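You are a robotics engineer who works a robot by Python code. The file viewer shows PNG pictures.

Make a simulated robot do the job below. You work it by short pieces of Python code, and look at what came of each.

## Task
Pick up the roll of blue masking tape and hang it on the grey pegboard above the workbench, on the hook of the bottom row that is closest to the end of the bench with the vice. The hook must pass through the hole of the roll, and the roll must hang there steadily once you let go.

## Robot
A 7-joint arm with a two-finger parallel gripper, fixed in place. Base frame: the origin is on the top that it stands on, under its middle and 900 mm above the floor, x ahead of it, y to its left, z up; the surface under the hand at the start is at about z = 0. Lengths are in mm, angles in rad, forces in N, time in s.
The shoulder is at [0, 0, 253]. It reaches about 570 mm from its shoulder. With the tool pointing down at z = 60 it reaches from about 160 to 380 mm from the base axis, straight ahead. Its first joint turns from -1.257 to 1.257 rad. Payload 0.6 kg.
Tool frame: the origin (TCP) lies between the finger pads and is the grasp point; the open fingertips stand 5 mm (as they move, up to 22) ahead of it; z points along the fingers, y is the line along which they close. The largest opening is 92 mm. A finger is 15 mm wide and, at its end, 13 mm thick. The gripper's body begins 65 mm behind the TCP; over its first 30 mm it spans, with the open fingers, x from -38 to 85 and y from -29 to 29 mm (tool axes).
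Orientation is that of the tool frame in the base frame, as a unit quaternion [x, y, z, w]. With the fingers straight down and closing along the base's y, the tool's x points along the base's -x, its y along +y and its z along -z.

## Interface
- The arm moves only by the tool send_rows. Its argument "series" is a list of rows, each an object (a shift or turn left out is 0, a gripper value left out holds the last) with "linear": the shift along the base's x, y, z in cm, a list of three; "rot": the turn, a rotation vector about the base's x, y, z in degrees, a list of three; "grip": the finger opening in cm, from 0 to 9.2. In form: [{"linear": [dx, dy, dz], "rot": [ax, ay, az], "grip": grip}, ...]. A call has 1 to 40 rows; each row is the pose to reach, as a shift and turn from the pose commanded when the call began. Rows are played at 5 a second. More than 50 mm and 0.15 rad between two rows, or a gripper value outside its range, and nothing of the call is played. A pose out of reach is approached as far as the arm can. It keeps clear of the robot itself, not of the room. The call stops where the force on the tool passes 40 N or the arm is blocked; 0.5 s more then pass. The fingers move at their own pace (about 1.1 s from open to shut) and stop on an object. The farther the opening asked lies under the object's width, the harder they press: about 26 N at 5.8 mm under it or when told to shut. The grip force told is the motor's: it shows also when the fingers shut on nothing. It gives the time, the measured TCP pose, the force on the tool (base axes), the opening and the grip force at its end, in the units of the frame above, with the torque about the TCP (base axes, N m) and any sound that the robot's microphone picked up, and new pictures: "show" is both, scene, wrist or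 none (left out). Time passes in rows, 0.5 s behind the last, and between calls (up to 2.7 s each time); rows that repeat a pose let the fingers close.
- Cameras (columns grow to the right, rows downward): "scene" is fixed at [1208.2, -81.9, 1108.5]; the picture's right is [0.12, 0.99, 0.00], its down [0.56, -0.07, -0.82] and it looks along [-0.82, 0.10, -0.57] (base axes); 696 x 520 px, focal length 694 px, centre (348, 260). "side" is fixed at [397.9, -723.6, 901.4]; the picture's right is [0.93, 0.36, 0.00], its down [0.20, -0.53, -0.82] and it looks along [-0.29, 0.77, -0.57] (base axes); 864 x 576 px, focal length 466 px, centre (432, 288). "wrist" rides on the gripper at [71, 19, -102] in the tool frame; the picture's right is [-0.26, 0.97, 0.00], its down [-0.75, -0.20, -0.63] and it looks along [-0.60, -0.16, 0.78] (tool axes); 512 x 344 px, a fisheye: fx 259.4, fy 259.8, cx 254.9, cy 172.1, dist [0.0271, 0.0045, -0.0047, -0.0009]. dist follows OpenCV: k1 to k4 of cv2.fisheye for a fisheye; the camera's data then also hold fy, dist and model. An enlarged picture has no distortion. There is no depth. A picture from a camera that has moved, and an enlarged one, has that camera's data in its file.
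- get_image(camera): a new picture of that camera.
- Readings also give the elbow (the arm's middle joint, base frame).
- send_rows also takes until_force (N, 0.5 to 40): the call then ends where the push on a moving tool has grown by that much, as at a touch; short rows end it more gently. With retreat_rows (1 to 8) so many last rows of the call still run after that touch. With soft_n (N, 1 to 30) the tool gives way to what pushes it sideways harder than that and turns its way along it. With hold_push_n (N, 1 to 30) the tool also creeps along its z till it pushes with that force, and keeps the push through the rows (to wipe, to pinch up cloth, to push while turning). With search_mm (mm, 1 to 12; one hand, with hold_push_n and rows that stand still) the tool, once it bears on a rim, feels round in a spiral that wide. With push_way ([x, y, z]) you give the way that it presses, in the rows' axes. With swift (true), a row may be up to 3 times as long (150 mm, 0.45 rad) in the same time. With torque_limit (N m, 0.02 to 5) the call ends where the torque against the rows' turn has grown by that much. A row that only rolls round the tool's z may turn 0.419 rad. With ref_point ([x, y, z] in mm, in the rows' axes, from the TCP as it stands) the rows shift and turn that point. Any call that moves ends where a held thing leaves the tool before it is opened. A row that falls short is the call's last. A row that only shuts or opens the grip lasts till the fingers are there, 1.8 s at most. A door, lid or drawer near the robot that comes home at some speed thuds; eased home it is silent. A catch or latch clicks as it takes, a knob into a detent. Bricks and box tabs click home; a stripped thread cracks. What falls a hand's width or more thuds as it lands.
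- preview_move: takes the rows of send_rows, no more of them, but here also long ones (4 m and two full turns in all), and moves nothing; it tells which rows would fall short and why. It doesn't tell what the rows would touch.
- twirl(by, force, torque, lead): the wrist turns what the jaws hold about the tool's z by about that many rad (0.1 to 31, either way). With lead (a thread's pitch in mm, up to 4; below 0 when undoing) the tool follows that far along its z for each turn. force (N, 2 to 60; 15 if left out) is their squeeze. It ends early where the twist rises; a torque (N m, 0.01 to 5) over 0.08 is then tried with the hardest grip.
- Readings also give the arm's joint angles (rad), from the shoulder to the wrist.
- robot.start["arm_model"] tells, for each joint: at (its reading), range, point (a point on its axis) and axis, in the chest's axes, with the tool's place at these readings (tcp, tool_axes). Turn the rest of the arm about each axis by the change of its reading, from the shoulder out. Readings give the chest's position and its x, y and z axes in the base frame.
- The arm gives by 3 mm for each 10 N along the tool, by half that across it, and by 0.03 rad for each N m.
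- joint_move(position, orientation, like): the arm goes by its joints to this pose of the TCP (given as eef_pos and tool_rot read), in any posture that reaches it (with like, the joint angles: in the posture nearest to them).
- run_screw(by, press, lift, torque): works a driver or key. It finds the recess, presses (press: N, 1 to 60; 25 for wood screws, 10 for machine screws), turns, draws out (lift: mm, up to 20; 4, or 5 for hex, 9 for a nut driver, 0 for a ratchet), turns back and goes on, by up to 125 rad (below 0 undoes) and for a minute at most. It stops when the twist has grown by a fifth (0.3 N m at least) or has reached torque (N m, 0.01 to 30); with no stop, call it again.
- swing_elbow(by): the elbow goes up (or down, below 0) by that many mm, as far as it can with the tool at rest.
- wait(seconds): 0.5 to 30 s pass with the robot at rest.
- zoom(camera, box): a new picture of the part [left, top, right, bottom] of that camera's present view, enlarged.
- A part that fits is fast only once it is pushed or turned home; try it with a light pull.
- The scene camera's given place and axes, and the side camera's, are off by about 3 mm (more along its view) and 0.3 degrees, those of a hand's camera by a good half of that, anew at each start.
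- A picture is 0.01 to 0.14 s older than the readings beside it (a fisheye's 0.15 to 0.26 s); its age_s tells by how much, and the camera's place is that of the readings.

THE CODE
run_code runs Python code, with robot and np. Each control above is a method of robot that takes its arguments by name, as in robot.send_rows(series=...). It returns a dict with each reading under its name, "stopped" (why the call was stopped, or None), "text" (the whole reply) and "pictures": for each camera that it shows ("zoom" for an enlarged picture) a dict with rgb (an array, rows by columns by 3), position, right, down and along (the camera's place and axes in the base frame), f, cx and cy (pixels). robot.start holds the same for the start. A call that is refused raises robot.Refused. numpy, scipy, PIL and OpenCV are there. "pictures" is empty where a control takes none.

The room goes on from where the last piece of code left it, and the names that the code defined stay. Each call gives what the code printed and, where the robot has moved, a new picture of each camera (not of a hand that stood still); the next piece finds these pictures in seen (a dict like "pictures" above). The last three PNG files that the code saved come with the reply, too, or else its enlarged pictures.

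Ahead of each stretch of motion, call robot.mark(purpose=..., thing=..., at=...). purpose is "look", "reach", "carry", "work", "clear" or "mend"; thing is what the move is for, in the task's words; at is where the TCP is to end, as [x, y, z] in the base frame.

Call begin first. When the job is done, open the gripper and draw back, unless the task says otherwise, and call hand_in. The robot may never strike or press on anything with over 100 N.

Request:
begin()

```text
The code runs in /workdir/runs/start0.
time_s: 0.0
eef_pos: [232.5, -47.9, 309.2]
tool_rot: [0.001, 1.0, -0.002, 0.0]
contact_force: [0.5, 0.6, 0.2]
wrist_torque: [-0.01, 0.02, -0.02]
gripper_width: 92.2
grip_force: 0.1
joint angles: [0.197, 0.169, -0.005, 1.218, -0.009, 1.752, -0.194]
elbow: [56.8, -10.9, 438.0]
chest position: [0.8, 1.1, 252.0]
chest axes: [[1.0, 0.0, 0.0], [0.0, 1.0, 0.0], [0.0, 0.0, 1.0]]
at 0 s; pictures: scene, wrist, side
```

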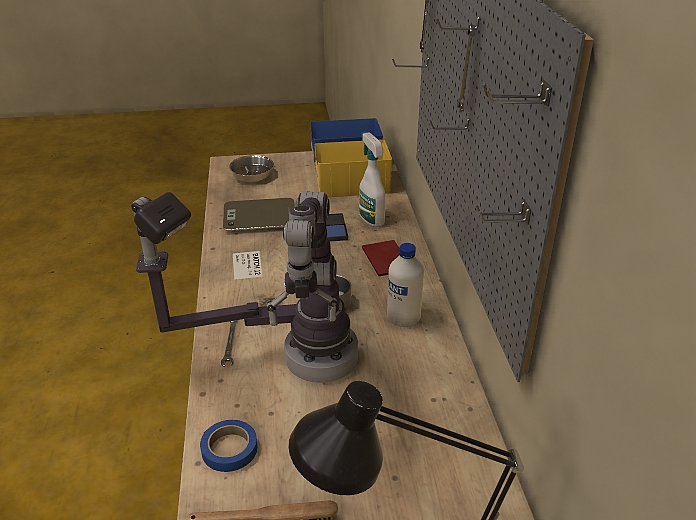

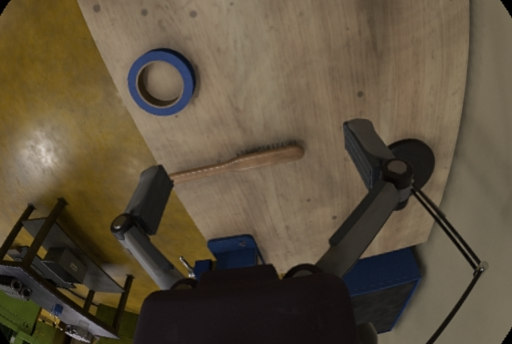

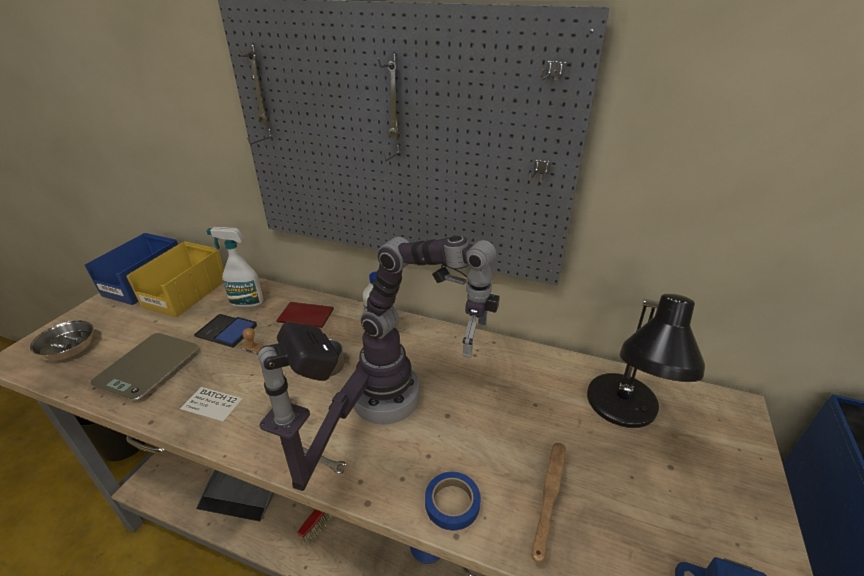

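```python
print(robot.start.keys()); print(robot.start['arm_model'])
for k,v in robot.start['pictures'].items(): print(k,{a:b for a,b in v.items() if a!='rgb'})
z1=robot.zoom(camera='scene',box=[460,180,560,255])
z2=robot.zoom(camera='side',box=[500,140,590,200])
z3=robot.zoom(camera='wrist',box=[150,200,300,320])
print(z1['text']); print({a:b for a,b in z1['pictures']['zoom'].items() if a!='rgb'})
```

```text
dict_keys(['stopped', 'text', 'time_s', 'eef_pos', 'tool_rot', 'contact_force', 'wrist_torque', 'gripper_width', 'grip_force', 'joint angles', 'elbow', 'chest position', 'chest axes', 'pictures', 'arm_model'])
{'at': [0.19687, 0.16842, -0.00559, 1.21894, -0.00942, 1.75283, -0.19303], 'range': [[-1.20428, 1.20428], [-1.46608, 2.05949], [-2.56563, 2.56563], [0.03491, 2.56563], [-1.46608, 1.46608], [-2.00713, 2.00713], [-3.00197, 3.00197]], 'point': [[0.0, 0.0, -103.0], [0.0, 0.0, 0.0], [9.4, -1.9, 56.2], [53.1, -10.7, 183.5], [186.7, -38.1, 231.8], [232.1, -47.0, 240.4], [232.2, -47.1, 182.4]], 'axis': [[0.0, 0.0, -1.0], [0.1957, 0.9807, 0.0], [0.1645, -0.0328, 0.9858], [0.201, 0.9796, -0.0009], [0.1784, -0.0375, -0.9832], [0.1919, 0.9814, -0.0027], [0.0007, -0.0028, -1.0]], 'slides': [False, False, False, False, False, False, False], 'tcp': [232.3, -47.5, 56.4], 'tool_axes': [[-1.0, 0.0001, -0.0007], [0.0001, 1.0, -0.0028], [0.0007, -0.0028, -1.0]]}
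scene {'position': array([1208.2,  -81.9, 1108.5]), 'right': array([0.1216, 0.9926, 0.    ]), 'down': array([ 0.5624, -0.0689, -0.824 ]), 'along': array([-0.8179,  0.1002, -0.5666]), 'f': 693.7, 'cx': 348.0, 'cy': 260.0, 'age_s': 0.034}
wrist {'position': array([161.2, -27.7, 411.9]), 'right': array([ 0.262,  0.965, -0.003]), 'down': array([ 0.7525, -0.2023,  0.6268]), 'along': array([ 0.6043, -0.1664, -0.7792]), 'f': 259.4, 'cx': 254.9, 'cy': 172.1, 'fy': 259.8, 'dist': array([ 0.0271,  0.0045, -0.0047, -0.0009]), 'model': 'fisheye', 'age_s': 0.176}
side {'position': array([ 397.9, -723.6,  901.4]), 'right': array([0.9348, 0.3552, 0.    ]), 'down': array([ 0.2013, -0.5299, -0.8238]), 'along': array([-0.2926,  0.7701, -0.5668]), 'f': 466.4, 'cx': 432.0, 'cy': 288.0, 'age_s': 0.036}
6.93 times; it has an f, cx and cy of its own
{'position': array([1208.2,  -81.9, 1108.5]), 'right': array([0.1216, 0.9926, 0.    ]), 'down': array([ 0.5624, -0.0689, -0.824 ]), 'along': array([-0.8179,  0.1002, -0.5666]), 'f': 4809.9, 'cx': -775.2, 'cy': 554.7, 'age_s': 0.034}
at 0 s; pictures: 002_zoom.png, 003_zoom.png, 004_zoom.png
```

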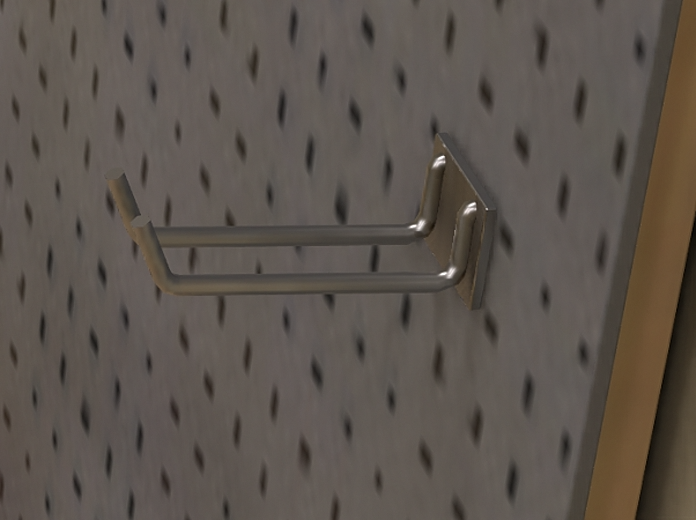

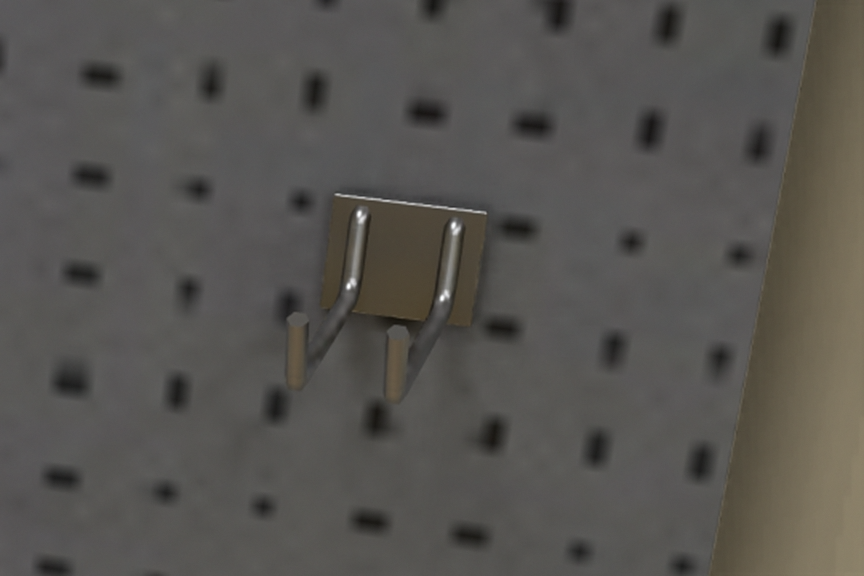

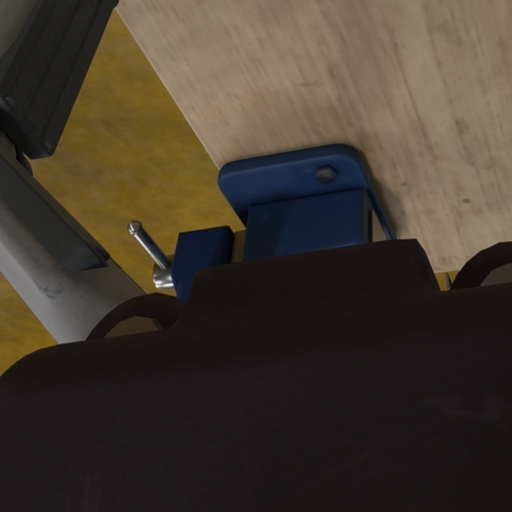

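```python
import cv2
from PIL import Image
from scipy.spatial.transform import Rotation as Rot
from scipy.optimize import least_squares
np.set_printoptions(precision=3,suppress=True,linewidth=150)
def ray(p,u,v):
    if p.get('model')=='fisheye':
        K=np.array([[p['f'],0,p['cx']],[0,p['fy'],p['cy']],[0,0,1]])
        a,b=cv2.fisheye.undistortPoints(np.array([[[u,v]]],float),K,np.array(p['dist']))[0,0]
    else:
        a=(u-p['cx'])/p['f'];b=(v-p['cy'])/p['f']
    d=p['right']*a+p['down']*b+p['along']
    return np.array(p['position']),d/np.linalg.norm(d)
def proj(p,X):
    X=np.atleast_2d(X)-p['position']
    c=np.stack([X@p['right'],X@p['down'],X@p['along']],1)
    if p.get('model')=='fisheye':
        r=np.hypot(c[:,0],c[:,1]);th=np.arctan2(r,c[:,2]);k=p['dist']
        td=th*(1+k[0]*th**2+k[1]*th**4+k[2]*th**6+k[3]*th**8)
        return np.stack([p['cx']+p['f']*td*c[:,0]/r,p['cy']+p['fy']*td*c[:,1]/r],1)
    return np.stack([p['cx']+p['f']*c[:,0]/c[:,2],p['cy']+p['f']*c[:,1]/c[:,2]],1)
def tri(*rs):
    A=np.zeros((3,3));b=np.zeros(3)
    for o,d in rs:
        M=np.eye(3)-np.outer(d,d);A+=M;b+=M@o
    X=np.linalg.solve(A,b)
    return X,[round(float(np.linalg.norm(np.cross(X-o,d))),2) for o,d in rs]
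def onz(r,z): o,d=r; return o+d*(z-o[2])/d[2]
P1=z1['pictures']['zoom'];P2=z2['pictures']['zoom']
hk={}
for n,a,b in [('tipL',(115,175),(298,318)),('tipR',(141,220),(398,331)),('bendR',(172,285),(394,394)),('bendL',(146,238),(296,381)),('rootL',(424,233),(349,295)),('rootR',(454,281),(441,308)),('plTL',(438,134),(335,195)),('plTR',(486,210),(487,213)),('plBR',(471,308),(470,326))]:
    X,e=tri(ray(P1,*a),ray(P2,*b));hk[n]=X;print(n,X,e)
t1=robot.zoom(camera='scene',box=[180,408,280,483])['pictures']['zoom']
t2=robot.zoom(camera='side',box=[398,464,508,537])['pictures']['zoom']
t3=robot.zoom(camera='wrist',box=[112,35,212,130])['pictures']['zoom']
```

```text
tipL [255.192 246.477 539.552] [0.2, 0.2]
tipR [277.215 246.405 539.839] [0.08, 0.08]
bendR [277.115 255.956 521.59 ] [0.05, 0.05]
bendL [255.07  256.027 521.458] [0.13, 0.13]
rootL [254.877 325.082 517.622] [0.02, 0.02]
rootR [276.703 325.119 517.306] [0.03, 0.03]
plTL [248.169 327.374 540.636] [0.22, 0.22]
plTR [283.869 326.847 540.726] [0.02, 0.02]
plBR [283.597 327.393 513.401] [0.37, 0.37]
at 0 s; pictures: 005_zoom.png, 006_zoom.png, 007_zoom.png
```

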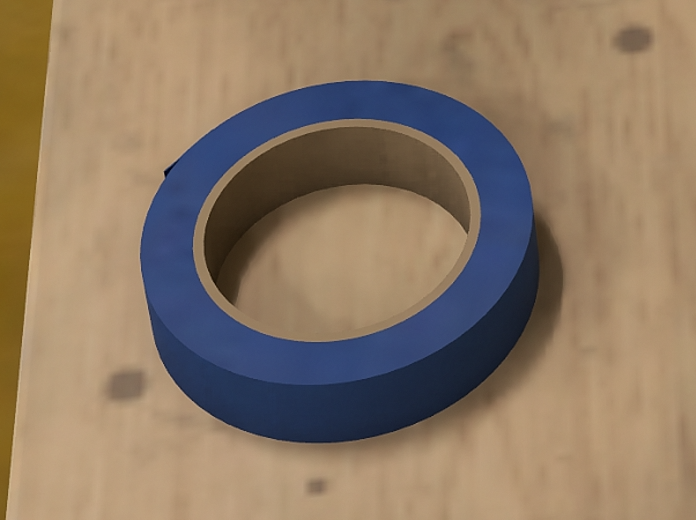

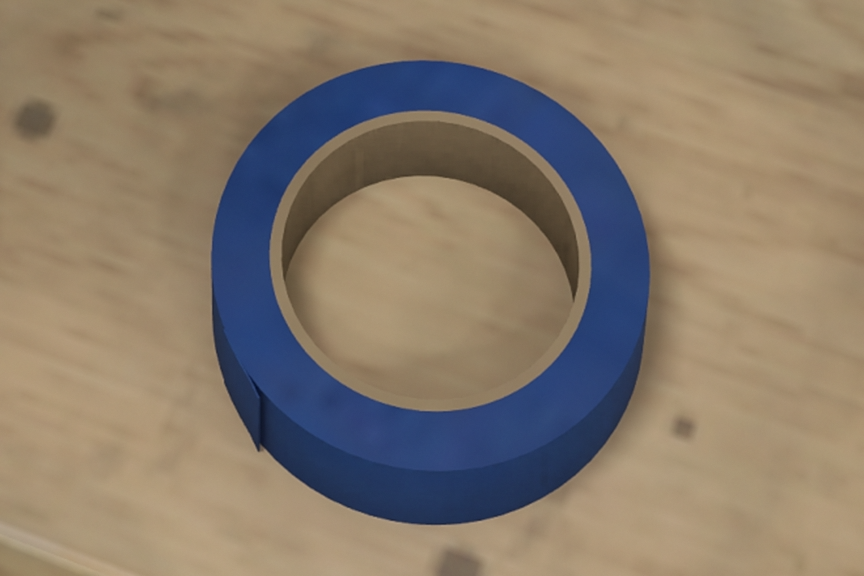

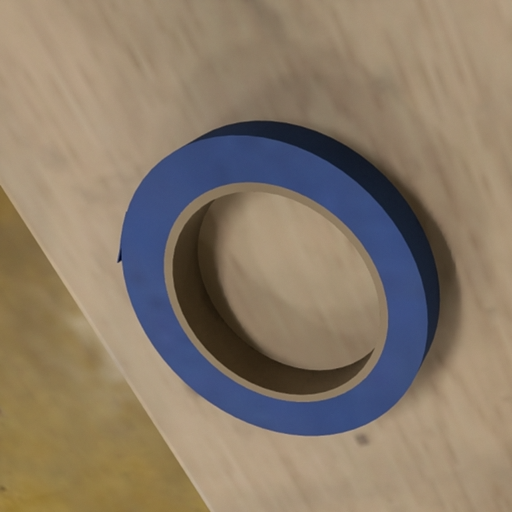

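```python
def bluemask(p):
    im=p['rgb'].astype(int)
    return ((im[...,2]>im[...,0]+5)).astype(np.uint8)
def conts(p):
    m=cv2.morphologyEx(bluemask(p),cv2.MORPH_OPEN,np.ones((3,3)))
    cs,h=cv2.findContours(m,cv2.RETR_CCOMP,cv2.CHAIN_APPROX_NONE)
    cs=sorted(cs,key=cv2.contourArea,reverse=True)
    return cs[0][:,0],cs[1][:,0]
def circ(P):
    A=np.c_[2*P[:,:2],np.ones(len(P))];s=np.linalg.lstsq(A,(P[:,:2]**2).sum(1),rcond=None)[0]
    r=np.sqrt(s[2]+s[0]**2+s[1]**2);return s[:2],r,np.std(np.linalg.norm(P[:,:2]-s[:2],axis=1))
for p in (t1,t2,t3):
    o,i=conts(p)
    for z in (20,24,28):
        print(z,circ(np.array([onz(ray(p,*q),z) for q in i[::5]])))
print('outer',circ(np.array([onz(ray(t2,*q),24) for q in [(211,262),(430,60),(650,272),(435,471),(260,391)]])))
print('inner',circ(np.array([onz(ray(t2,*q),24) for q in [(281,260),(428,121),(580,262),(435,400)]])))
print('bottom',circ(np.array([onz(ray(t2,*q),0) for q in [(285,278),(422,176),(575,300),(330,207),(520,212)]])))
print('outer',circ(np.array([onz(ray(t1,*q),24) for q in [(140,258),(365,80),(533,208),(310,385)]])))
print('bottom',circ(np.array([onz(ray(t1,*q),0) for q in [(216,282),(365,184),(469,234),(270,213)]])))
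for a,b,c in [((317,486),(683,427),(362,439))]:
    print(tri(ray(t1,*a),ray(t2,*b),ray(t3,*c)),tri(ray(t1,*a),ray(t2,*b)))
print(tri(ray(t1,126,384),ray(t2,458,563)))
a=robot.zoom(camera='side',box=[190,0,640,300])
b1=robot.zoom(camera='scene',box=[230,170,470,350])['pictures']['zoom']
b2=robot.zoom(camera='side',box=[320,220,545,370])['pictures']['zoom']
```

```text
20 (array([ 243.668, -205.704]), np.float64(41.45916688606258), np.float64(0.10459314986722508))
24 (array([ 247.212, -205.249]), np.float64(41.30681349373799), np.float64(0.10420879286265469))
28 (array([ 250.756, -204.794]), np.float64(41.154460101414806), np.float64(0.10382443585808651))
20 (array([ 245.915, -205.763]), np.float64(41.42557190247025), np.float64(0.06704276453049875))
24 (array([ 246.605, -208.113]), np.float64(41.23757293762095), np.float64(0.06673850873505265))
28 (array([ 247.295, -210.463]), np.float64(41.049573972780045), np.float64(0.06643425293959283))
20 (array([ 249.614, -214.425]), np.float64(41.999746700023096), np.float64(0.10166196100049077))
24 (array([ 248.712, -212.52 ]), np.float64(41.57106849948092), np.float64(0.10062432934954597))
28 (array([ 247.809, -210.614]), np.float64(41.142390298918926), np.float64(0.09958669769860727))
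outer (array([ 246.659, -208.212]), np.float64(56.218300202396456), np.float64(0.11215008716203848))
inner (array([ 246.803, -208.248]), np.float64(38.22810916723555), np.float64(0.04230231940462826))
bottom (array([ 247.045, -209.206]), np.float64(38.40257176154731), np.float64(0.2645414697232915))
outer (array([ 247.311, -205.113]), np.float64(56.19450473280364), np.float64(0.06732959339728938))
bottom (array([ 248.668, -204.553]), np.float64(38.48692840838765), np.float64(0.09133832376544161))
(array([ 318.184, -215.032,    1.179]), [3.54, 1.21, 2.89]) (array([ 316.413, -212.59 ,   -3.681]), [0.74, 0.74])
(array([ 274.553, -266.943,   -2.229]), [0.01, 0.01])
at 0 s; pictures: 008_zoom.png, 009_zoom.png, 010_zoom.png
```

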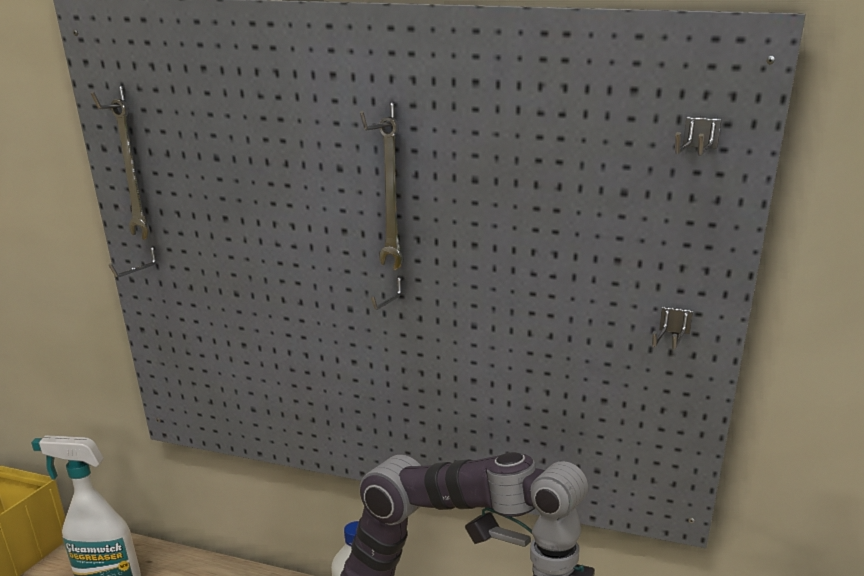

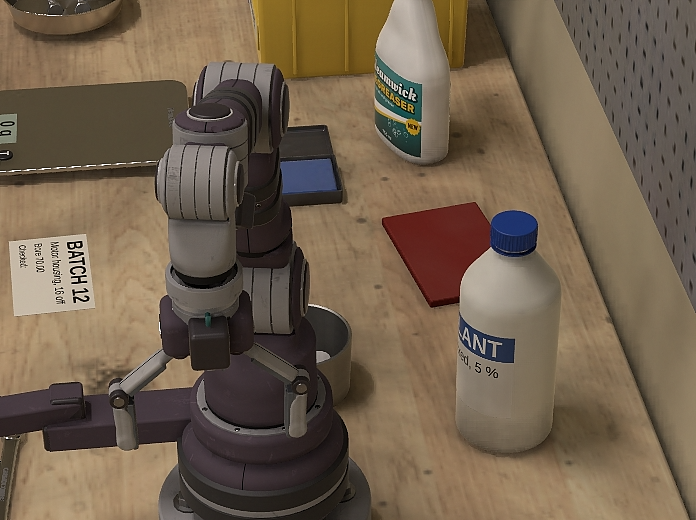

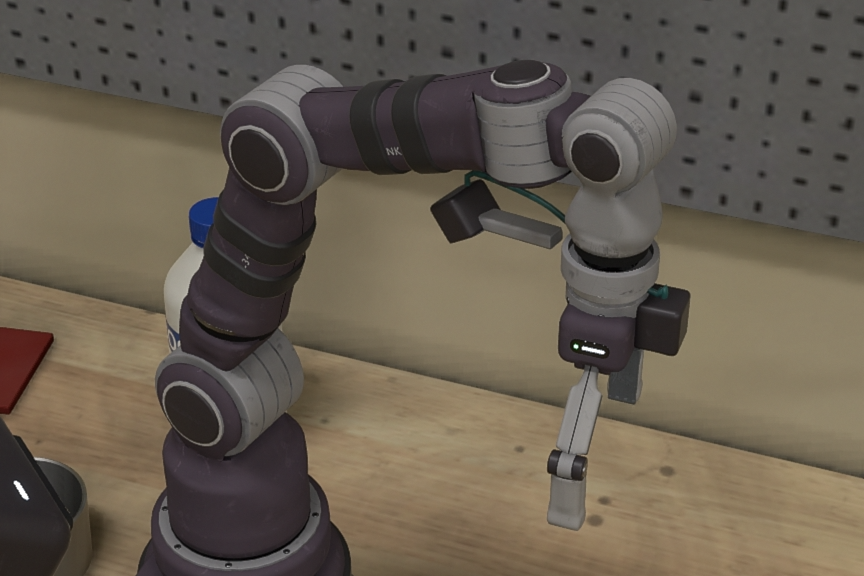

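```python
S=robot.start['pictures']
print('lamp top',tri(ray(S['scene'],363,393),ray(S['side'],678,300)))
print('lamp rim c',tri(ray(S['scene'],336,450),ray(S['side'],662,354)))
print('bottle cap',tri(ray(b1,514,223),ray(b2,208,210)))
tab=onz(ray(t2,260,391),24);print('tab',tab,np.degrees(np.arctan2(tab[1]+208.2,tab[0]-246.7)))
am=robot.start['arm_model'];q0=np.array(am['at']);rng=np.array(am['range']);PT=np.array(am['point']);AX=np.array(am['axis']);AX/=np.linalg.norm(AX,axis=1)[:,None]
CH=np.array([0,0,253.]);R0=Rot.from_matrix(np.array(am['tool_axes']).T).as_matrix()
def fk(q,pts=False):
    R=np.eye(3);t=np.zeros(3);L=[]
    for i in range(7):
        L.append(R@PT[i]+t+CH)
        Ri=Rot.from_rotvec(AX[i]*(q[i]-q0[i])).as_matrix();ti=PT[i]-Ri@PT[i]
        t=R@ti+t;R=R@Ri
    p=R@np.array(am['tcp'])+t+CH
    return (p,R@R0,np.array(L)) if pts else (p,R@R0)
def ik(p,R,qs,w=1.0):
    def f(q):
        a,B=fk(q);return np.r_[a-p,200*Rot.from_matrix(B@R.T).as_rotvec(),w*(q-qs)]
    s=least_squares(f,np.clip(qs,rng[:,0]+.03,rng[:,1]-.03),bounds=(rng[:,0]+.02,rng[:,1]-.02))
    return s.x,np.linalg.norm(s.fun[:6])
Rdown=np.diag([-1.,1,-1])
C=np.array([247.5,-208.5,12.]);RM=47.2
def Rz(a):return Rot.from_euler('z',a,degrees=True).as_matrix()
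def Rx(a):return Rot.from_euler('x',a,degrees=True).as_matrix()
def Ry(a):return Rot.from_euler('y',a,degrees=True).as_matrix()
# sgn: roll centre = TCP + sgn*RM*tool_y
for sgn in (1,-1):
  for yaw in (-120,-90,-60,-30,0,30,60,90):
    R=Rz(yaw)@Rdown;p=C-sgn*RM*R[:,1]
    q,e=ik(p,R,q0);print('grasp',sgn,yaw,p,q,round(e,1))
for sgn in (1,-1):
  for ang in (0,20,45,70,90):
    u=np.array([np.cos(np.radians(ang)),0,np.sin(np.radians(ang))]) # TCP->centre
    y=sgn*u;z=np.array([0,1.,0]);R=np.c_[np.cross(y,z),y,z]
    for c in ([266,215,527],[266,292,520],[266,292,486]):
        p=np.array(c)-RM*u;q,e=ik(p,R,q0);print('hook',sgn,ang,p,q,round(e,1))
```

```text
lamp top (array([558.351,  17.132, 441.238]), [1.37, 1.37])
lamp rim c (array([560.524, -17.482, 342.98 ]), [3.93, 3.93])
bottle cap (array([-131.469,  223.854,  206.133]), [0.72, 0.72])
tab [ 218.814 -257.261   24.   ] -119.61401506667207
grasp 1 -120 [ 206.624 -184.9     12.   ] [0.803 0.921 0.119 1.712 0.109 0.509 1.31 ] 0.0
grasp 1 -90 [ 200.3 -208.5   12. ] [0.829 0.956 0.04  1.62  0.039 0.565 0.744] 0.0
grasp 1 -60 [ 206.624 -232.1     12.   ] [ 0.833  1.034 -0.02   1.436 -0.021  0.671  0.217] 0.0
grasp 1 -30 [ 223.9   -249.376   12.   ] [ 0.809  1.145 -0.078  1.19  -0.102  0.805 -0.244] 0.0
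grasp 1 0 [ 247.5 -255.7   12. ] [ 0.772  1.276 -0.129  0.911 -0.212  0.946 -0.637] 0.0
grasp 1 30 [ 271.1   -249.376   12.   ] [ 0.735  1.398 -0.148  0.651 -0.309  1.073 -1.01 ] 0.0
grasp 1 60 [ 288.376 -232.1     12.   ] [ 0.678  1.44  -0.177  0.564 -0.401  1.107 -1.385] 0.0
grasp 1 90 [ 294.7 -208.5   12. ] [ 0.577  1.377 -0.325  0.706 -0.601  0.983 -1.693] 0.0
grasp -1 -120 [ 288.376 -232.1     12.   ] [0.676 1.448 0.186 0.547 0.427 1.112 1.054] 0.0
grasp -1 -90 [ 294.7 -208.5   12. ] [0.646 1.328 0.182 0.803 0.326 0.99  0.694] 0.0
grasp -1 -60 [ 288.376 -184.9     12.   ] [0.604 1.187 0.101 1.1   0.142 0.851 0.374] 0.0
grasp -1 -30 [ 271.1   -167.624   12.   ] [ 0.546  1.067 -0.016  1.361 -0.018  0.713 -0.019] 0.0
grasp -1 0 [ 247.5 -161.3   12. ] [ 0.505  0.981 -0.13   1.568 -0.13   0.592 -0.504] 0.0
grasp -1 30 [ 223.9   -167.624   12.   ] [ 0.501  0.939 -0.235  1.691 -0.217  0.514 -1.056] 0.0
grasp -1 60 [ 206.624 -184.9     12.   ] [ 0.524  0.949 -0.338  1.705 -0.311  0.495 -1.622] 0.0
grasp -1 90 [ 200.3 -208.5   12. ] [ 0.553  1.012 -0.448  1.601 -0.44   0.532 -2.139] 0.0
hook 1 0 [218.8 215.  527. ] [-0.062  0.558  1.771  0.055  1.241  1.303  1.347] 0.1
hook 1 0 [218.8 292.  520. ] [-0.4    0.634  1.699  0.055  0.995  1.034  1.509] 0.1
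hook 1 0 [218.8 292.  486. ] [-0.279  0.743  2.546  0.055  1.375  0.372  0.971] 6.8
hook 1 20 [221.647 215.    510.857] [-0.017  0.597  2.01   0.055  1.446  1.114  0.761] 1.2
hook 1 20 [221.647 292.    503.857] [-0.331  0.676  2.104  0.055  1.241  0.739  0.84 ] 0.3
hook 1 20 [221.647 292.    469.857] [-0.273  0.782  2.546  0.055  1.395  0.387  0.577] 13.0
hook 1 45 [232.625 215.    493.625] [-0.027  0.652  1.955  0.055  1.446  1.164  0.27 ] 5.1
hook 1 45 [232.625 292.    486.625] [-0.273  0.763  2.48   0.055  1.339  0.441  0.192] 0.7
hook 1 45 [232.625 292.    452.625] [-0.26   0.842  2.546  0.055  1.4    0.408  0.08 ] 15.3
hook 1 70 [249.857 215.    482.647] [-0.016  0.714  2.006  0.055  1.446  1.12  -0.229] 1.7
hook 1 70 [249.857 292.    475.647] [-0.29   0.789  2.16   0.055  1.241  0.738 -0.152] 0.3
hook 1 70 [249.857 292.    441.647] [-0.245  0.9    2.546  0.055  1.382  0.427 -0.407] 11.3
hook 1 90 [266.  215.  479.8] [-0.046  0.747  1.805  0.055  1.264  1.29  -0.437] 0.1
hook 1 90 [266.  292.  472.8] [ 0.182  0.844  1.517  0.885 -0.253  0.808  0.896] 0.0
hook 1 90 [266.  292.  438.8] [-0.235  0.935  2.546  0.055  1.353  0.436 -0.778] 4.0
hook -1 0 [218.8 215.  527. ] [-0.063  0.557  1.769  0.055  1.239  1.305 -1.793] 0.2
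hook -1 0 [218.8 292.  520. ] [-0.401  0.634  1.695  0.055  0.993  1.036 -1.629] 0.2
hook -1 0 [218.8 292.  486. ] [-0.279  0.743  2.546  0.055  1.375  0.372 -2.17 ] 6.8
hook -1 20 [221.647 215.    510.857] [-0.018  0.597  2.009  0.055  1.446  1.115 -2.381] 1.3
hook -1 20 [221.647 292.    503.857] [-0.332  0.675  2.097  0.055  1.239  0.744 -2.298] 0.4
hook -1 20 [221.647 292.    469.857] [ 0.194  0.443  0.821  1.145 -1.     0.329 -0.429] 0.0
hook -1 45 [232.625 215.    493.625] [ 0.484  0.566  1.009  0.901 -1.248  0.56  -0.644] 0.0
hook -1 45 [232.625 292.    486.625] [ 0.084  0.557  0.818  0.873 -0.98   0.489 -0.777] 0.0
hook -1 45 [232.625 292.    452.625] [ 0.142  0.475  0.711  1.17  -1.046  0.278 -0.911] 0.0
hook -1 70 [249.857 215.    482.647] [ 0.379  0.657  0.928  0.788 -1.272  0.596 -1.08 ] 0.0
hook -1 70 [249.857 292.    475.647] [ 0.007  0.657  0.736  0.743 -1.029  0.517 -1.197] 0.0
hook -1 70 [249.857 292.    441.647] [ 0.079  0.567  0.641  1.077 -1.071  0.299 -1.358] 0.0
hook -1 90 [266.  215.  479.8] [ 0.255  0.814  1.032  0.553 -1.224  0.815 -1.417] 0.0
hook -1 90 [266.  292.  472.8] [-0.077  0.823  0.846  0.488 -0.981  0.725 -1.566] 0.0
hook -1 90 [266.  292.  438.8] [ 0.01   0.679  0.592  0.89  -1.1    0.36  -1.655] 0.0
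at 0 s; pictures: none, as the robot has not moved
```

```python
from scipy.spatial.transform import Slerp
cmd={'p':np.array(robot.start['eef_pos'],float),'R':Rot.from_quat(robot.start['tool_rot']).as_matrix()}
def mkrows(poses):
    out=[]
    for t in poses:
        p,R=t[0],t[1]
        r={'linear':[float(v) for v in (np.array(p)-cmd['p'])/10],'rot':[float(v) for v in Rot.from_matrix(R@cmd['R'].T).as_rotvec(degrees=True)]}
        if len(t)>2 and t[2] is not None:r['grip']=float(t[2])/10
        out.append(r)
    return out
def go(poses,**k):
    r=robot.send_rows(series=mkrows(poses),**k)
    if r['stopped'] is None: cmd['p']=np.array(poses[-1][0],float);cmd['R']=poses[-1][1]
    else: cmd['p']=np.array(r['eef_pos'],float);cmd['R']=Rot.from_quat(r['tool_rot']).as_matrix()
    print(r['text']);return r
def bez(P,s):
    P=[np.array(p,float) for p in P]
    while len(P)>1:P=[(1-s)*a+s*b for a,b in zip(P,P[1:])]
    return P[0]
def sl(A,B,s):return Rot.from_rotvec(Rot.from_matrix(B@A.T).as_rotvec()*s).as_matrix()@A
def ease(t):t=np.clip(t,0,1);return t*t*(3-2*t)
RM=46.8
Rg=Rz(-20)@Rdown;pg=np.array([247.5,-208.5,25.])+RM*Rg[:,1]
def Rhook(ang):
    u=np.array([np.cos(np.radians(ang)),0,np.sin(np.radians(ang))]);y=-u;z=np.array([0,1.,0]);return np.c_[np.cross(y,z),y,z],u
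Rh,u=Rhook(40)
pre=np.array([263,195,520.])-RM*u;ins=np.array([263,282,520.])-RM*u;low=np.array([266,282,486.])-RM*u;back=low+[0,-95,0]
pa=pg+[0,0,55]
reach=[(bez([cmd['p'],(cmd['p']+pa)/2+[5,-20,30],pa+[0,0,70],pa],ease(t)),sl(cmd['R'],Rg,ease(t*1.1)),92-46*min(1,t*1.3)) for t in np.arange(1,13)/12]
carry=[(bez([pg,pg+[0,0,200],pre+[30,-170,-60],pre],ease(t)),sl(Rg,Rh,ease((t-.15)/.85))) for t in np.arange(1,29)/28]
allp=reach[2::3]+[(pg,Rg)]+carry+[(ins,Rh),(low,Rh),(back,Rh)]
q=q0.copy()
for t in allp:
    q,e=ik(t[0],t[1],q);print(t[0],q,round(e,1),fk(q,True)[2][3])
print(robot.preview_move(series=mkrows(allp))['text'])
```

```text
[241.377 -81.685 270.256] [ 0.317  0.225 -0.015  1.354 -0.028  1.562 -0.238] 0.0 [ 61.153 -20.396 433.141]
[ 255.692 -135.578  189.125] [ 0.46   0.447 -0.049  1.461 -0.059  1.233 -0.247] 0.0 [ 91.366 -46.549 414.53 ]
[ 262.739 -161.71   113.17 ] [ 0.527  0.691 -0.048  1.475 -0.053  0.975 -0.199] 0.0 [119.194 -70.621 384.954]
[ 263.507 -164.522   80.   ] [ 0.536  0.794 -0.043  1.483 -0.048  0.864 -0.181] 0.0 [129.679 -78.14  369.978]
[ 263.507 -164.522   25.   ] [ 0.537  0.984 -0.041  1.456 -0.045  0.701 -0.182] 0.0 [146.188 -88.146 339.405]
[ 263.506 -164.514   27.241] [ 0.537  0.975 -0.041  1.459 -0.045  0.707 -0.182] 0.0 [145.56  -87.753 340.852]
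[ 263.502 -164.402   33.749] [ 0.537  0.951 -0.041  1.467 -0.045  0.724 -0.182] 0.0 [143.706 -86.556 344.994]
[ 263.486 -163.948   44.198] [ 0.535  0.912 -0.042  1.478 -0.045  0.751 -0.181] 0.0 [140.634 -84.466 351.457]
[ 263.445 -162.813   58.256] [ 0.532  0.86  -0.041  1.491 -0.044  0.79  -0.179] 0.0 [136.331 -81.358 359.776]
[ 263.361 -160.609   75.58 ] [ 0.531  0.794 -0.039  1.51  -0.048  0.832 -0.18 ] 0.0 [130.112 -77.432 369.968]
[ 263.212 -156.94    95.805] [ 0.54   0.71  -0.033  1.546 -0.07   0.863 -0.193] 0.0 [120.549 -73.103 382.345]
[ 262.975 -151.439  118.539] [ 0.561  0.611 -0.02   1.591 -0.111  0.888 -0.213] 0.0 [107.728 -68.146 395.679]
[ 262.622 -143.805  143.363] [ 0.596  0.503  0.     1.637 -0.177  0.911 -0.233] 0.0 [ 92.198 -62.452 408.582]
[ 262.126 -133.821  169.83 ] [ 0.648  0.393  0.028  1.677 -0.279  0.936 -0.241] 0.0 [ 75.117 -56.05  419.8  ]
[ 261.457 -121.375  197.468] [ 0.719  0.292  0.061  1.701 -0.43   0.959 -0.226] 0.0 [ 58.322 -49.19  428.457]
[ 260.589 -106.463  225.79 ] [ 0.802  0.208  0.09   1.705 -0.639  0.973 -0.176] 0.0 [ 44.032 -42.605 434.252]
[259.498 -89.191 254.301] [ 0.885  0.149  0.11   1.681 -0.895  0.966 -0.092] 0.0 [ 33.902 -37.522 437.524]
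[258.165 -69.772 282.514] [ 0.954  0.117  0.122  1.631 -1.16   0.927  0.007] 0.0 [ 27.967 -34.667 439.071]
[256.578 -48.511 309.959] [ 1.002  0.101  0.133  1.567 -1.391  0.852  0.09 ] 0.0 [ 24.925 -33.388 439.736]
[254.733 -25.792 336.202] [ 1.184  0.062  0.348  1.578 -1.446  0.757  0.057] 9.5 [ 19.604 -27.664 441.298]
[252.638  -2.056 360.86 ] [ 1.184  0.044  0.425  1.573 -1.446  0.652  0.005] 24.6 [ 19.578 -23.368 441.882]
[250.312  22.213 383.609] [ 1.184  0.112  0.567  1.457 -1.446  0.606  0.011] 35.1 [ 26.406 -32.642 439.662]
[247.788  46.514 404.199] [ 1.184  0.546  1.209  0.921 -1.446  1.116  0.331] 33.6 [ 59.317 -89.729 411.224]
[245.11   70.345 422.462] [ 1.184  0.477  1.144  1.    -1.446  0.898  0.166] 29.0 [ 55.036 -80.689 417.514]
[242.339  93.219 438.313] [ 1.184  0.415  1.106  1.093 -1.446  0.709  0.002] 22.4 [ 51.041 -71.866 422.808]
[239.546 114.68  451.75 ] [ 1.184  0.367  1.101  1.179 -1.446  0.562 -0.149] 14.2 [ 47.938 -64.379 426.672]
[236.816 134.309 462.849] [ 1.184  0.33   1.116  1.253 -1.446  0.45  -0.282] 4.9 [ 45.546 -58.094 429.509]
[234.24  151.729 471.75 ] [ 1.109  0.344  1.125  1.258 -1.418  0.414 -0.383] 0.0 [ 50.909 -56.586 428.53 ]
[231.92  166.605 478.638] [ 0.967  0.408  1.125  1.198 -1.366  0.448 -0.457] 0.0 [ 64.59  -57.83  423.553]
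[229.955 178.638 483.722] [ 0.844  0.466  1.124  1.132 -1.327  0.486 -0.515] 0.0 [ 77.688 -56.746 418.376]
[228.446 187.554 487.202] [ 0.748  0.513  1.124  1.072 -1.302  0.524 -0.555] 0.0 [ 88.517 -54.307 413.687]
[227.484 193.094 489.239] [ 0.685  0.546  1.125  1.028 -1.288  0.553 -0.579] 0.0 [ 95.722 -51.916 410.311]
[227.149 195.    489.918] [ 0.663  0.558  1.126  1.011 -1.283  0.564 -0.587] 0.0 [ 98.292 -50.91  409.049]
[227.149 282.    489.918] [ 0.236  0.534  1.006  0.977 -0.921  0.521 -0.755] 0.0 [108.622  -6.506 410.365]
[230.149 282.    455.918] [ 0.319  0.493  0.955  1.233 -0.969  0.351 -0.89 ] 0.0 [102.03  -14.29  414.216]
[230.149 187.    455.918] [ 0.749  0.496  0.986  1.262 -1.387  0.405 -0.754] 0.0 [ 87.091 -55.298 414.128]
would fall short: row 20, 21, 22, 23, 24, 25, 26, 27, 28, 29, 30, 31, 32, 33, 34, 35, 36 (row 20: joint 1, 5 at its end (1 is at the shoulder); short by 15.0 mm and 0.07 rad; another posture of the arm reaches the last pose)
at 0 s; pictures: scene, wrist, side
```

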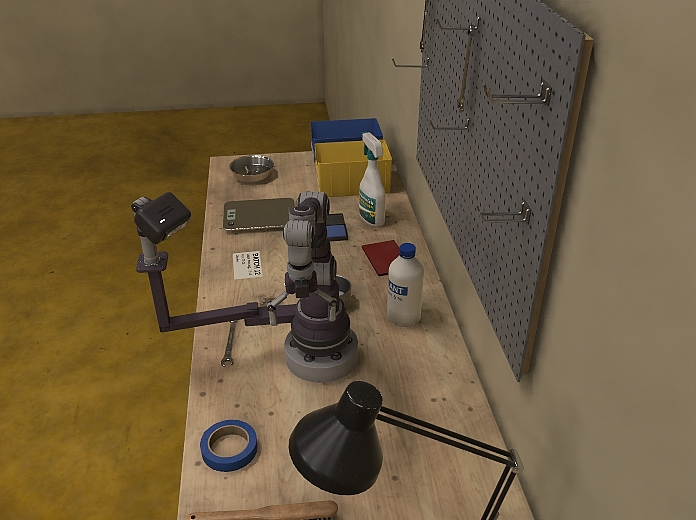

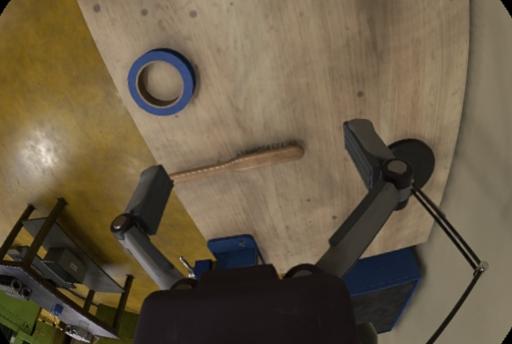

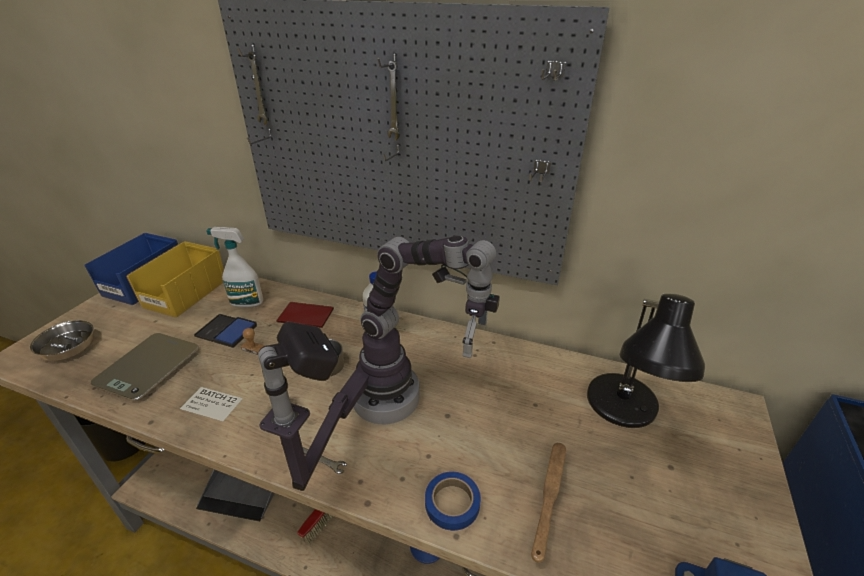

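```python
def ik3(p,R,q3,qs):
    idx=[0,1,3,4,5,6]
    def full(x):q=np.zeros(7);q[idx]=x;q[2]=q3;return q
    def f(x):
        a,B=fk(full(x));return np.r_[a-p,200*Rot.from_matrix(B@R.T).as_rotvec()]
    s=least_squares(f,np.array(qs)[idx],bounds=(rng[idx,0],rng[idx,1]));return full(s.x),np.linalg.norm(s.fun)
for nm,p in [('pre',pre+[0,10,0]),('ins',ins),('low',low),('back',back+[0,20,0])]:
    for q3 in (0,.3,.6,.9,1.2,1.5,1.8):
        q,e=ik3(p,Rh,q3,[.4,.55,1,1,-1,.5,-.7]);print(nm,q,round(e,1),fk(q,True)[2][3])
qg=np.array([ 0.537,0.984,-0.041,1.456,-0.045,0.701,-0.182])
for q3 in (.6,.9,1.2,1.5):
    qp,e=ik3(pre+[0,10,0],Rh,q3,[.4,.55,1,1,-1,.5,-.7])
    qa,_=ik(pg+[0,0,60],Rg,qg)
    carry=[fk(qa+(qp-qa)*t) for t in np.arange(0,21)/20]
    allp=reach[2::3]+[(pg,Rg)]+carry+[(ins,Rh),(low,Rh),(back+[0,20,0],Rh)]
    print(q3,np.array([c[0] for c in carry[::4]]).round().tolist())
    print(robot.preview_move(series=mkrows(allp))['text'])
```

```text
pre [ 0.016  0.229  0.     1.135 -1.466 -0.003 -0.491] 32.0 [ 65.142  -1.039 432.894]
pre [ 0.226  0.336  0.3    1.003 -1.466  0.109 -0.465] 21.2 [ 82.505 -12.107 425.198]
pre [ 0.394  0.448  0.6    0.91  -1.466  0.278 -0.451] 5.1 [ 96.384 -26.216 416.182]
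pre [ 0.531  0.507  0.9    0.951 -1.367  0.447 -0.518] 0.0 [ 99.054 -37.703 412.285]
pre [ 0.665  0.562  1.2    1.056 -1.187  0.587 -0.654] 0.0 [ 98.097 -50.158 409.415]
pre [ 0.77   0.65   1.5    1.166 -0.924  0.713 -0.844] 0.0 [ 99.158 -64.847 403.222]
pre [ 0.818  0.778  1.8    1.265 -0.535  0.811 -1.111] 0.0 [104.68  -79.69  391.908]
ins [-0.22   0.513  0.     0.64  -1.369  0.089 -0.29 ] 0.0 [110.281  24.668 407.389]
ins [-0.094  0.495  0.3    0.749 -1.271  0.245 -0.416] 0.0 [108.19   16.913 409.891]
ins [ 0.047  0.496  0.6    0.85  -1.146  0.375 -0.549] 0.0 [107.319   7.745 411.203]
ins [ 0.189  0.52   0.9    0.945 -0.987  0.486 -0.697] 0.0 [107.953  -2.604 410.938]
ins [ 0.315  0.571  1.2    1.035 -0.779  0.58  -0.874] 0.0 [110.691 -13.941 408.427]
ins [ 0.402  0.657  1.5    1.113 -0.492  0.656 -1.099] 0.0 [116.747 -25.221 402.459]
ins [ 0.417  0.779  1.8    1.16  -0.095  0.698 -1.393] 0.0 [127.638 -32.485 391.77 ]
low [-0.218  0.405  0.     1.07  -1.354  0.021 -0.605] 0.0 [ 93.462  20.707 418.658]
low [-0.042  0.408  0.3    1.119 -1.257  0.13  -0.678] 0.0 [ 94.916  10.644 418.782]
low [ 0.132  0.432  0.6    1.169 -1.144  0.233 -0.762] 0.0 [ 97.316  -0.066 417.727]
low [ 0.292  0.48   0.9    1.223 -1.     0.333 -0.867] 0.0 [101.116 -11.966 414.98 ]
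low [ 0.424  0.562  1.2    1.281 -0.804  0.43  -1.007] 0.0 [107.255 -25.359 409.39 ]
low [ 0.506  0.687  1.5    1.338 -0.524  0.517 -1.199] 0.0 [117.371 -39.242 398.904]
low [ 0.507  0.856  1.8    1.376 -0.132  0.569 -1.46 ] 0.0 [133.135 -48.778 381.451]
back [ 0.011  0.204  0.     1.374 -1.466  0.    -0.706] 30.7 [ 60.674  -0.644 434.451]
back [ 0.247  0.302  0.3    1.272 -1.466  0.089 -0.698] 19.9 [ 76.451 -12.349 427.954]
back [ 0.463  0.4    0.6    1.217 -1.466  0.222 -0.703] 2.8 [ 87.221 -29.291 420.75 ]
back [ 0.637  0.455  0.9    1.267 -1.35   0.345 -0.765] 0.0 [ 87.795 -42.952 417.475]
back [ 0.778  0.539  1.2    1.333 -1.169  0.472 -0.867] 0.0 [ 89.237 -58.375 411.851]
back [ 0.873  0.668  1.5    1.41  -0.897  0.599 -1.025] 0.0 [ 93.666 -76.624 401.188]
back [ 0.894  0.846  1.8    1.481 -0.493  0.702 -1.262] 0.0 [104.059 -94.399 382.863]
0.6 [[264.0, -165.0, 85.0], [357.0, -98.0, 142.0], [407.0, -7.0, 230.0], [400.0, 87.0, 331.0], [334.0, 165.0, 424.0], [228.0, 209.0, 490.0]]
every row is in reach
0.9 [[264.0, -165.0, 85.0], [352.0, -88.0, 137.0], [398.0, 5.0, 222.0], [389.0, 96.0, 322.0], [327.0, 167.0, 417.0], [227.0, 205.0, 490.0]]
every row is in reach
1.2 [[264.0, -165.0, 85.0], [344.0, -79.0, 131.0], [386.0, 16.0, 210.0], [377.0, 105.0, 309.0], [321.0, 171.0, 408.0], [227.0, 205.0, 490.0]]
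every row is in reach
1.5 [[264.0, -165.0, 85.0], [336.0, -70.0, 122.0], [373.0, 28.0, 195.0], [365.0, 115.0, 293.0], [314.0, 177.0, 397.0], [227.0, 205.0, 490.0]]
every row is in reach
at 0 s; pictures: scene, wrist, side
```

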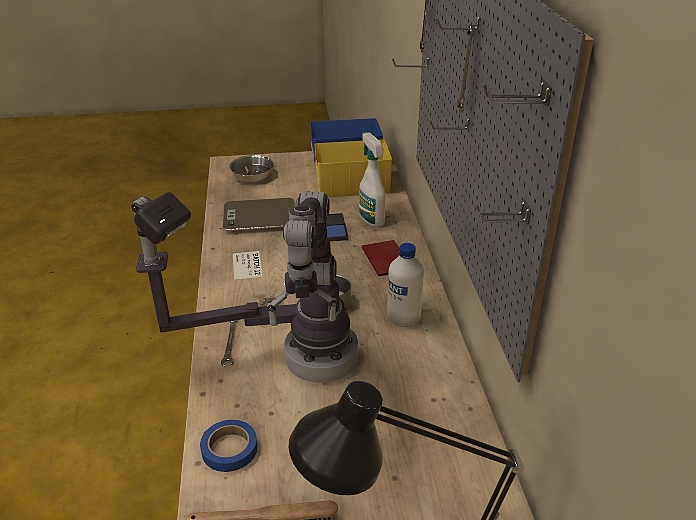

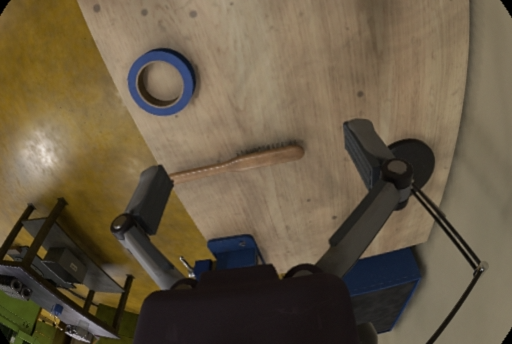

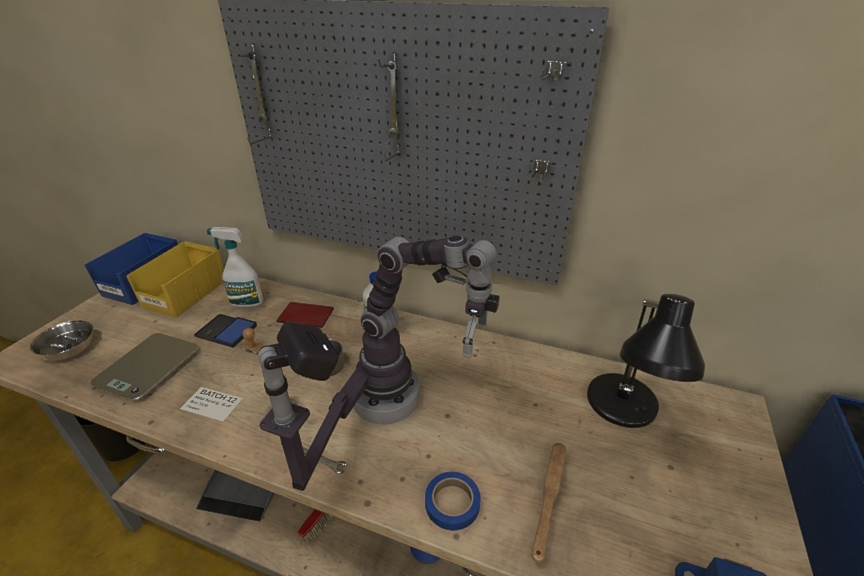

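```python
pa=pg+[0,0,45]
reach=[(bez([cmd['p'],(cmd['p']+pa)/2+[5,-20,30],pa+[0,0,70],pa],ease(t)),sl(cmd['R'],Rg,ease(t*1.1)),92-48*min(1,t*1.3)) for t in np.arange(1,13)/12]
robot.mark(purpose='reach',thing='roll of blue masking tape',at=[float(v) for v in pg])
r=go(reach)
w=robot.get_image(camera='wrist')['pictures']['wrist']
zw=robot.zoom(camera='wrist',box=[70,30,340,300])['pictures']['zoom']
zs=robot.zoom(camera='scene',box=[170,370,310,475])['pictures']['zoom']
zd=robot.zoom(camera='side',box=[380,420,560,540])['pictures']['zoom']
```

```text
time_s: 2.9
eef_pos: [264.0, -163.8, 69.1]
tool_rot: [0.174, 0.985, 0.001, -0.001]
contact_force: [0.4, 0.7, -0.7]
wrist_torque: [-0.01, -0.02, -0.02]
gripper_width: 43.5
grip_force: 0.0
joint angles: [0.545, 0.829, -0.021, 1.482, -0.024, 0.833, -0.19]
elbow: [135.2, -81.3, 366.6]
joints allow a turn about the tool's z of: [4.014, -3.491]
chest position: [0.8, 1.1, 252.0]
chest axes: [[1.0, 0.0, 0.0], [0.0, 1.0, 0.0], [0.0, 0.0, 1.0]]
at 3 s; pictures: scene, wrist, side, 020_zoom.png, 021_zoom.png, 022_zoom.png
```

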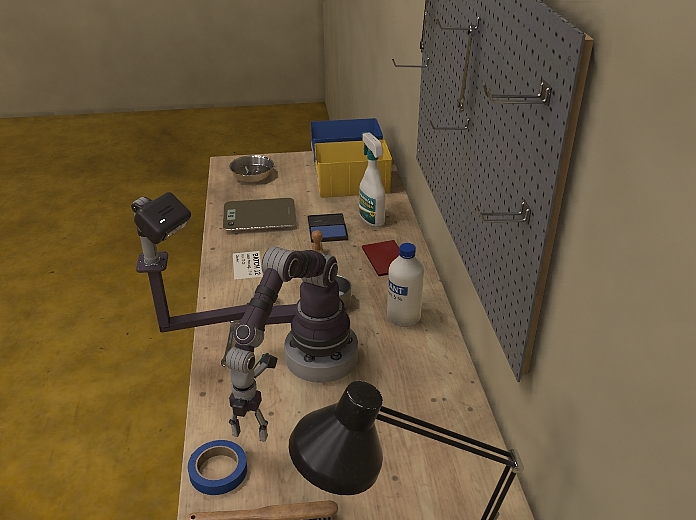

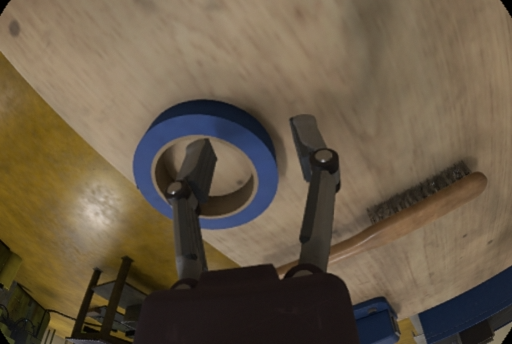

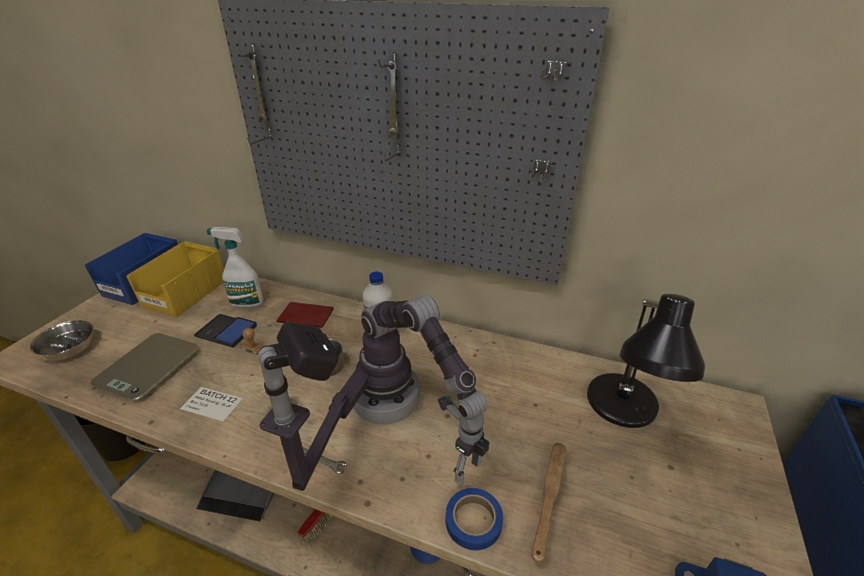

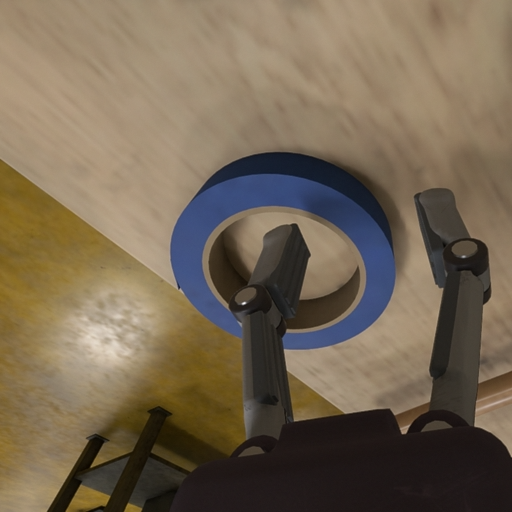

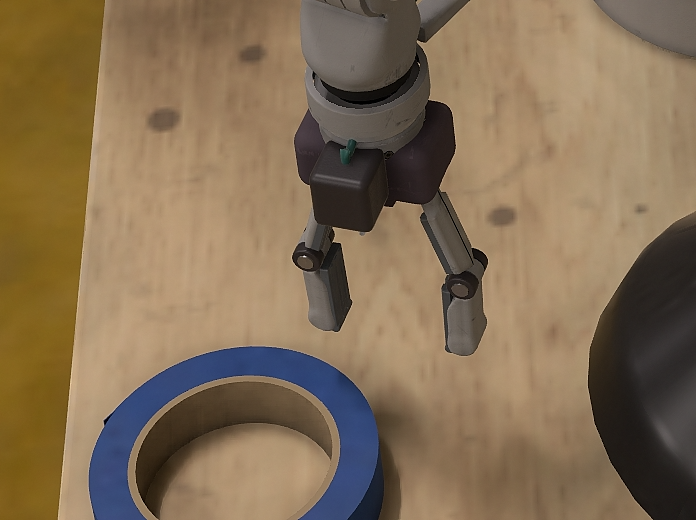

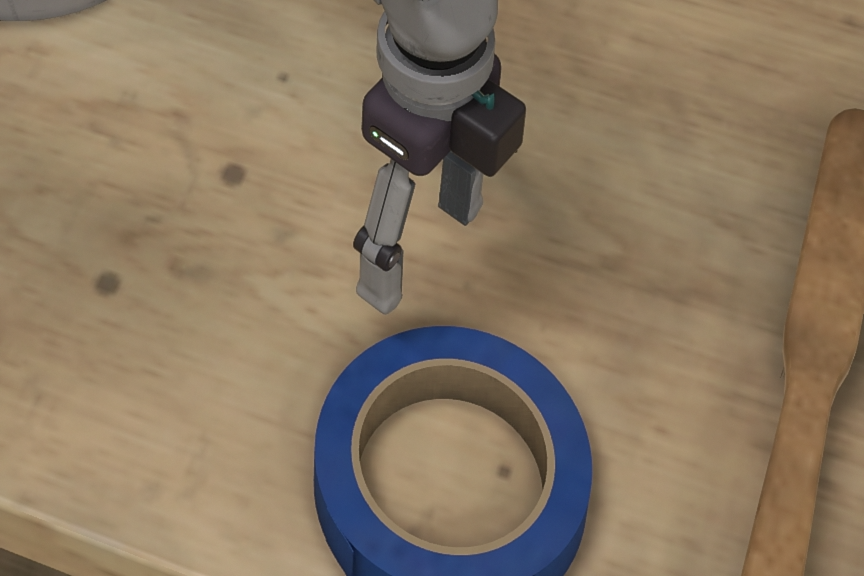

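```python
t1=robot.zoom(camera='scene',box=[168,430,268,505])['pictures']['zoom']
t2=robot.zoom(camera='side',box=[420,482,530,555])['pictures']['zoom']
t3=robot.zoom(camera='wrist',box=[120,80,290,250])['pictures']['zoom']
for p in (t1,t2):
    o,i=conts(p);print(circ(np.array([onz(ray(p,*q),24) for q in i[::5]])))
def edgepts(p):
    m=cv2.morphologyEx(bluemask(p),cv2.MORPH_OPEN,np.ones((3,3)))
    cs,h=cv2.findContours(m,cv2.RETR_LIST,cv2.CHAIN_APPROX_NONE)
    return np.concatenate([c[:,0] for c in cs if len(c)>150])
E=edgepts(t3)
for z in (22,24,26):
    P=np.array([onz(ray(t3,*q),z) for q in E]);c=circ(np.array([onz(ray(t2,*q),24) for q in conts(t2)[1][::5]]))[0];rr=41.2
    for tol in (7,4,2,1,.6):
        k=abs(np.linalg.norm(P[:,:2]-c,axis=1)-rr)<tol;c,rr,sd=circ(P[k])
    print(z,c,rr,sd,k.sum())
```

```text
(array([ 298.944, -226.14 ]), np.float64(41.29392032854017), np.float64(0.09276593769351972))
(array([ 297.929, -228.81 ]), np.float64(41.226898825293915), np.float64(0.07220792389184374))
22 [ 298.552 -230.3  ] 45.03300410106771 0.33731377070680485 131
24 [ 297.296 -229.323] 44.329889006822306 0.30745785688899707 123
26 [ 295.906 -228.18 ] 43.79160698353054 0.32442040610629386 124
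at 3 s; pictures: 024_zoom.png, 025_zoom.png, 026_zoom.png
```

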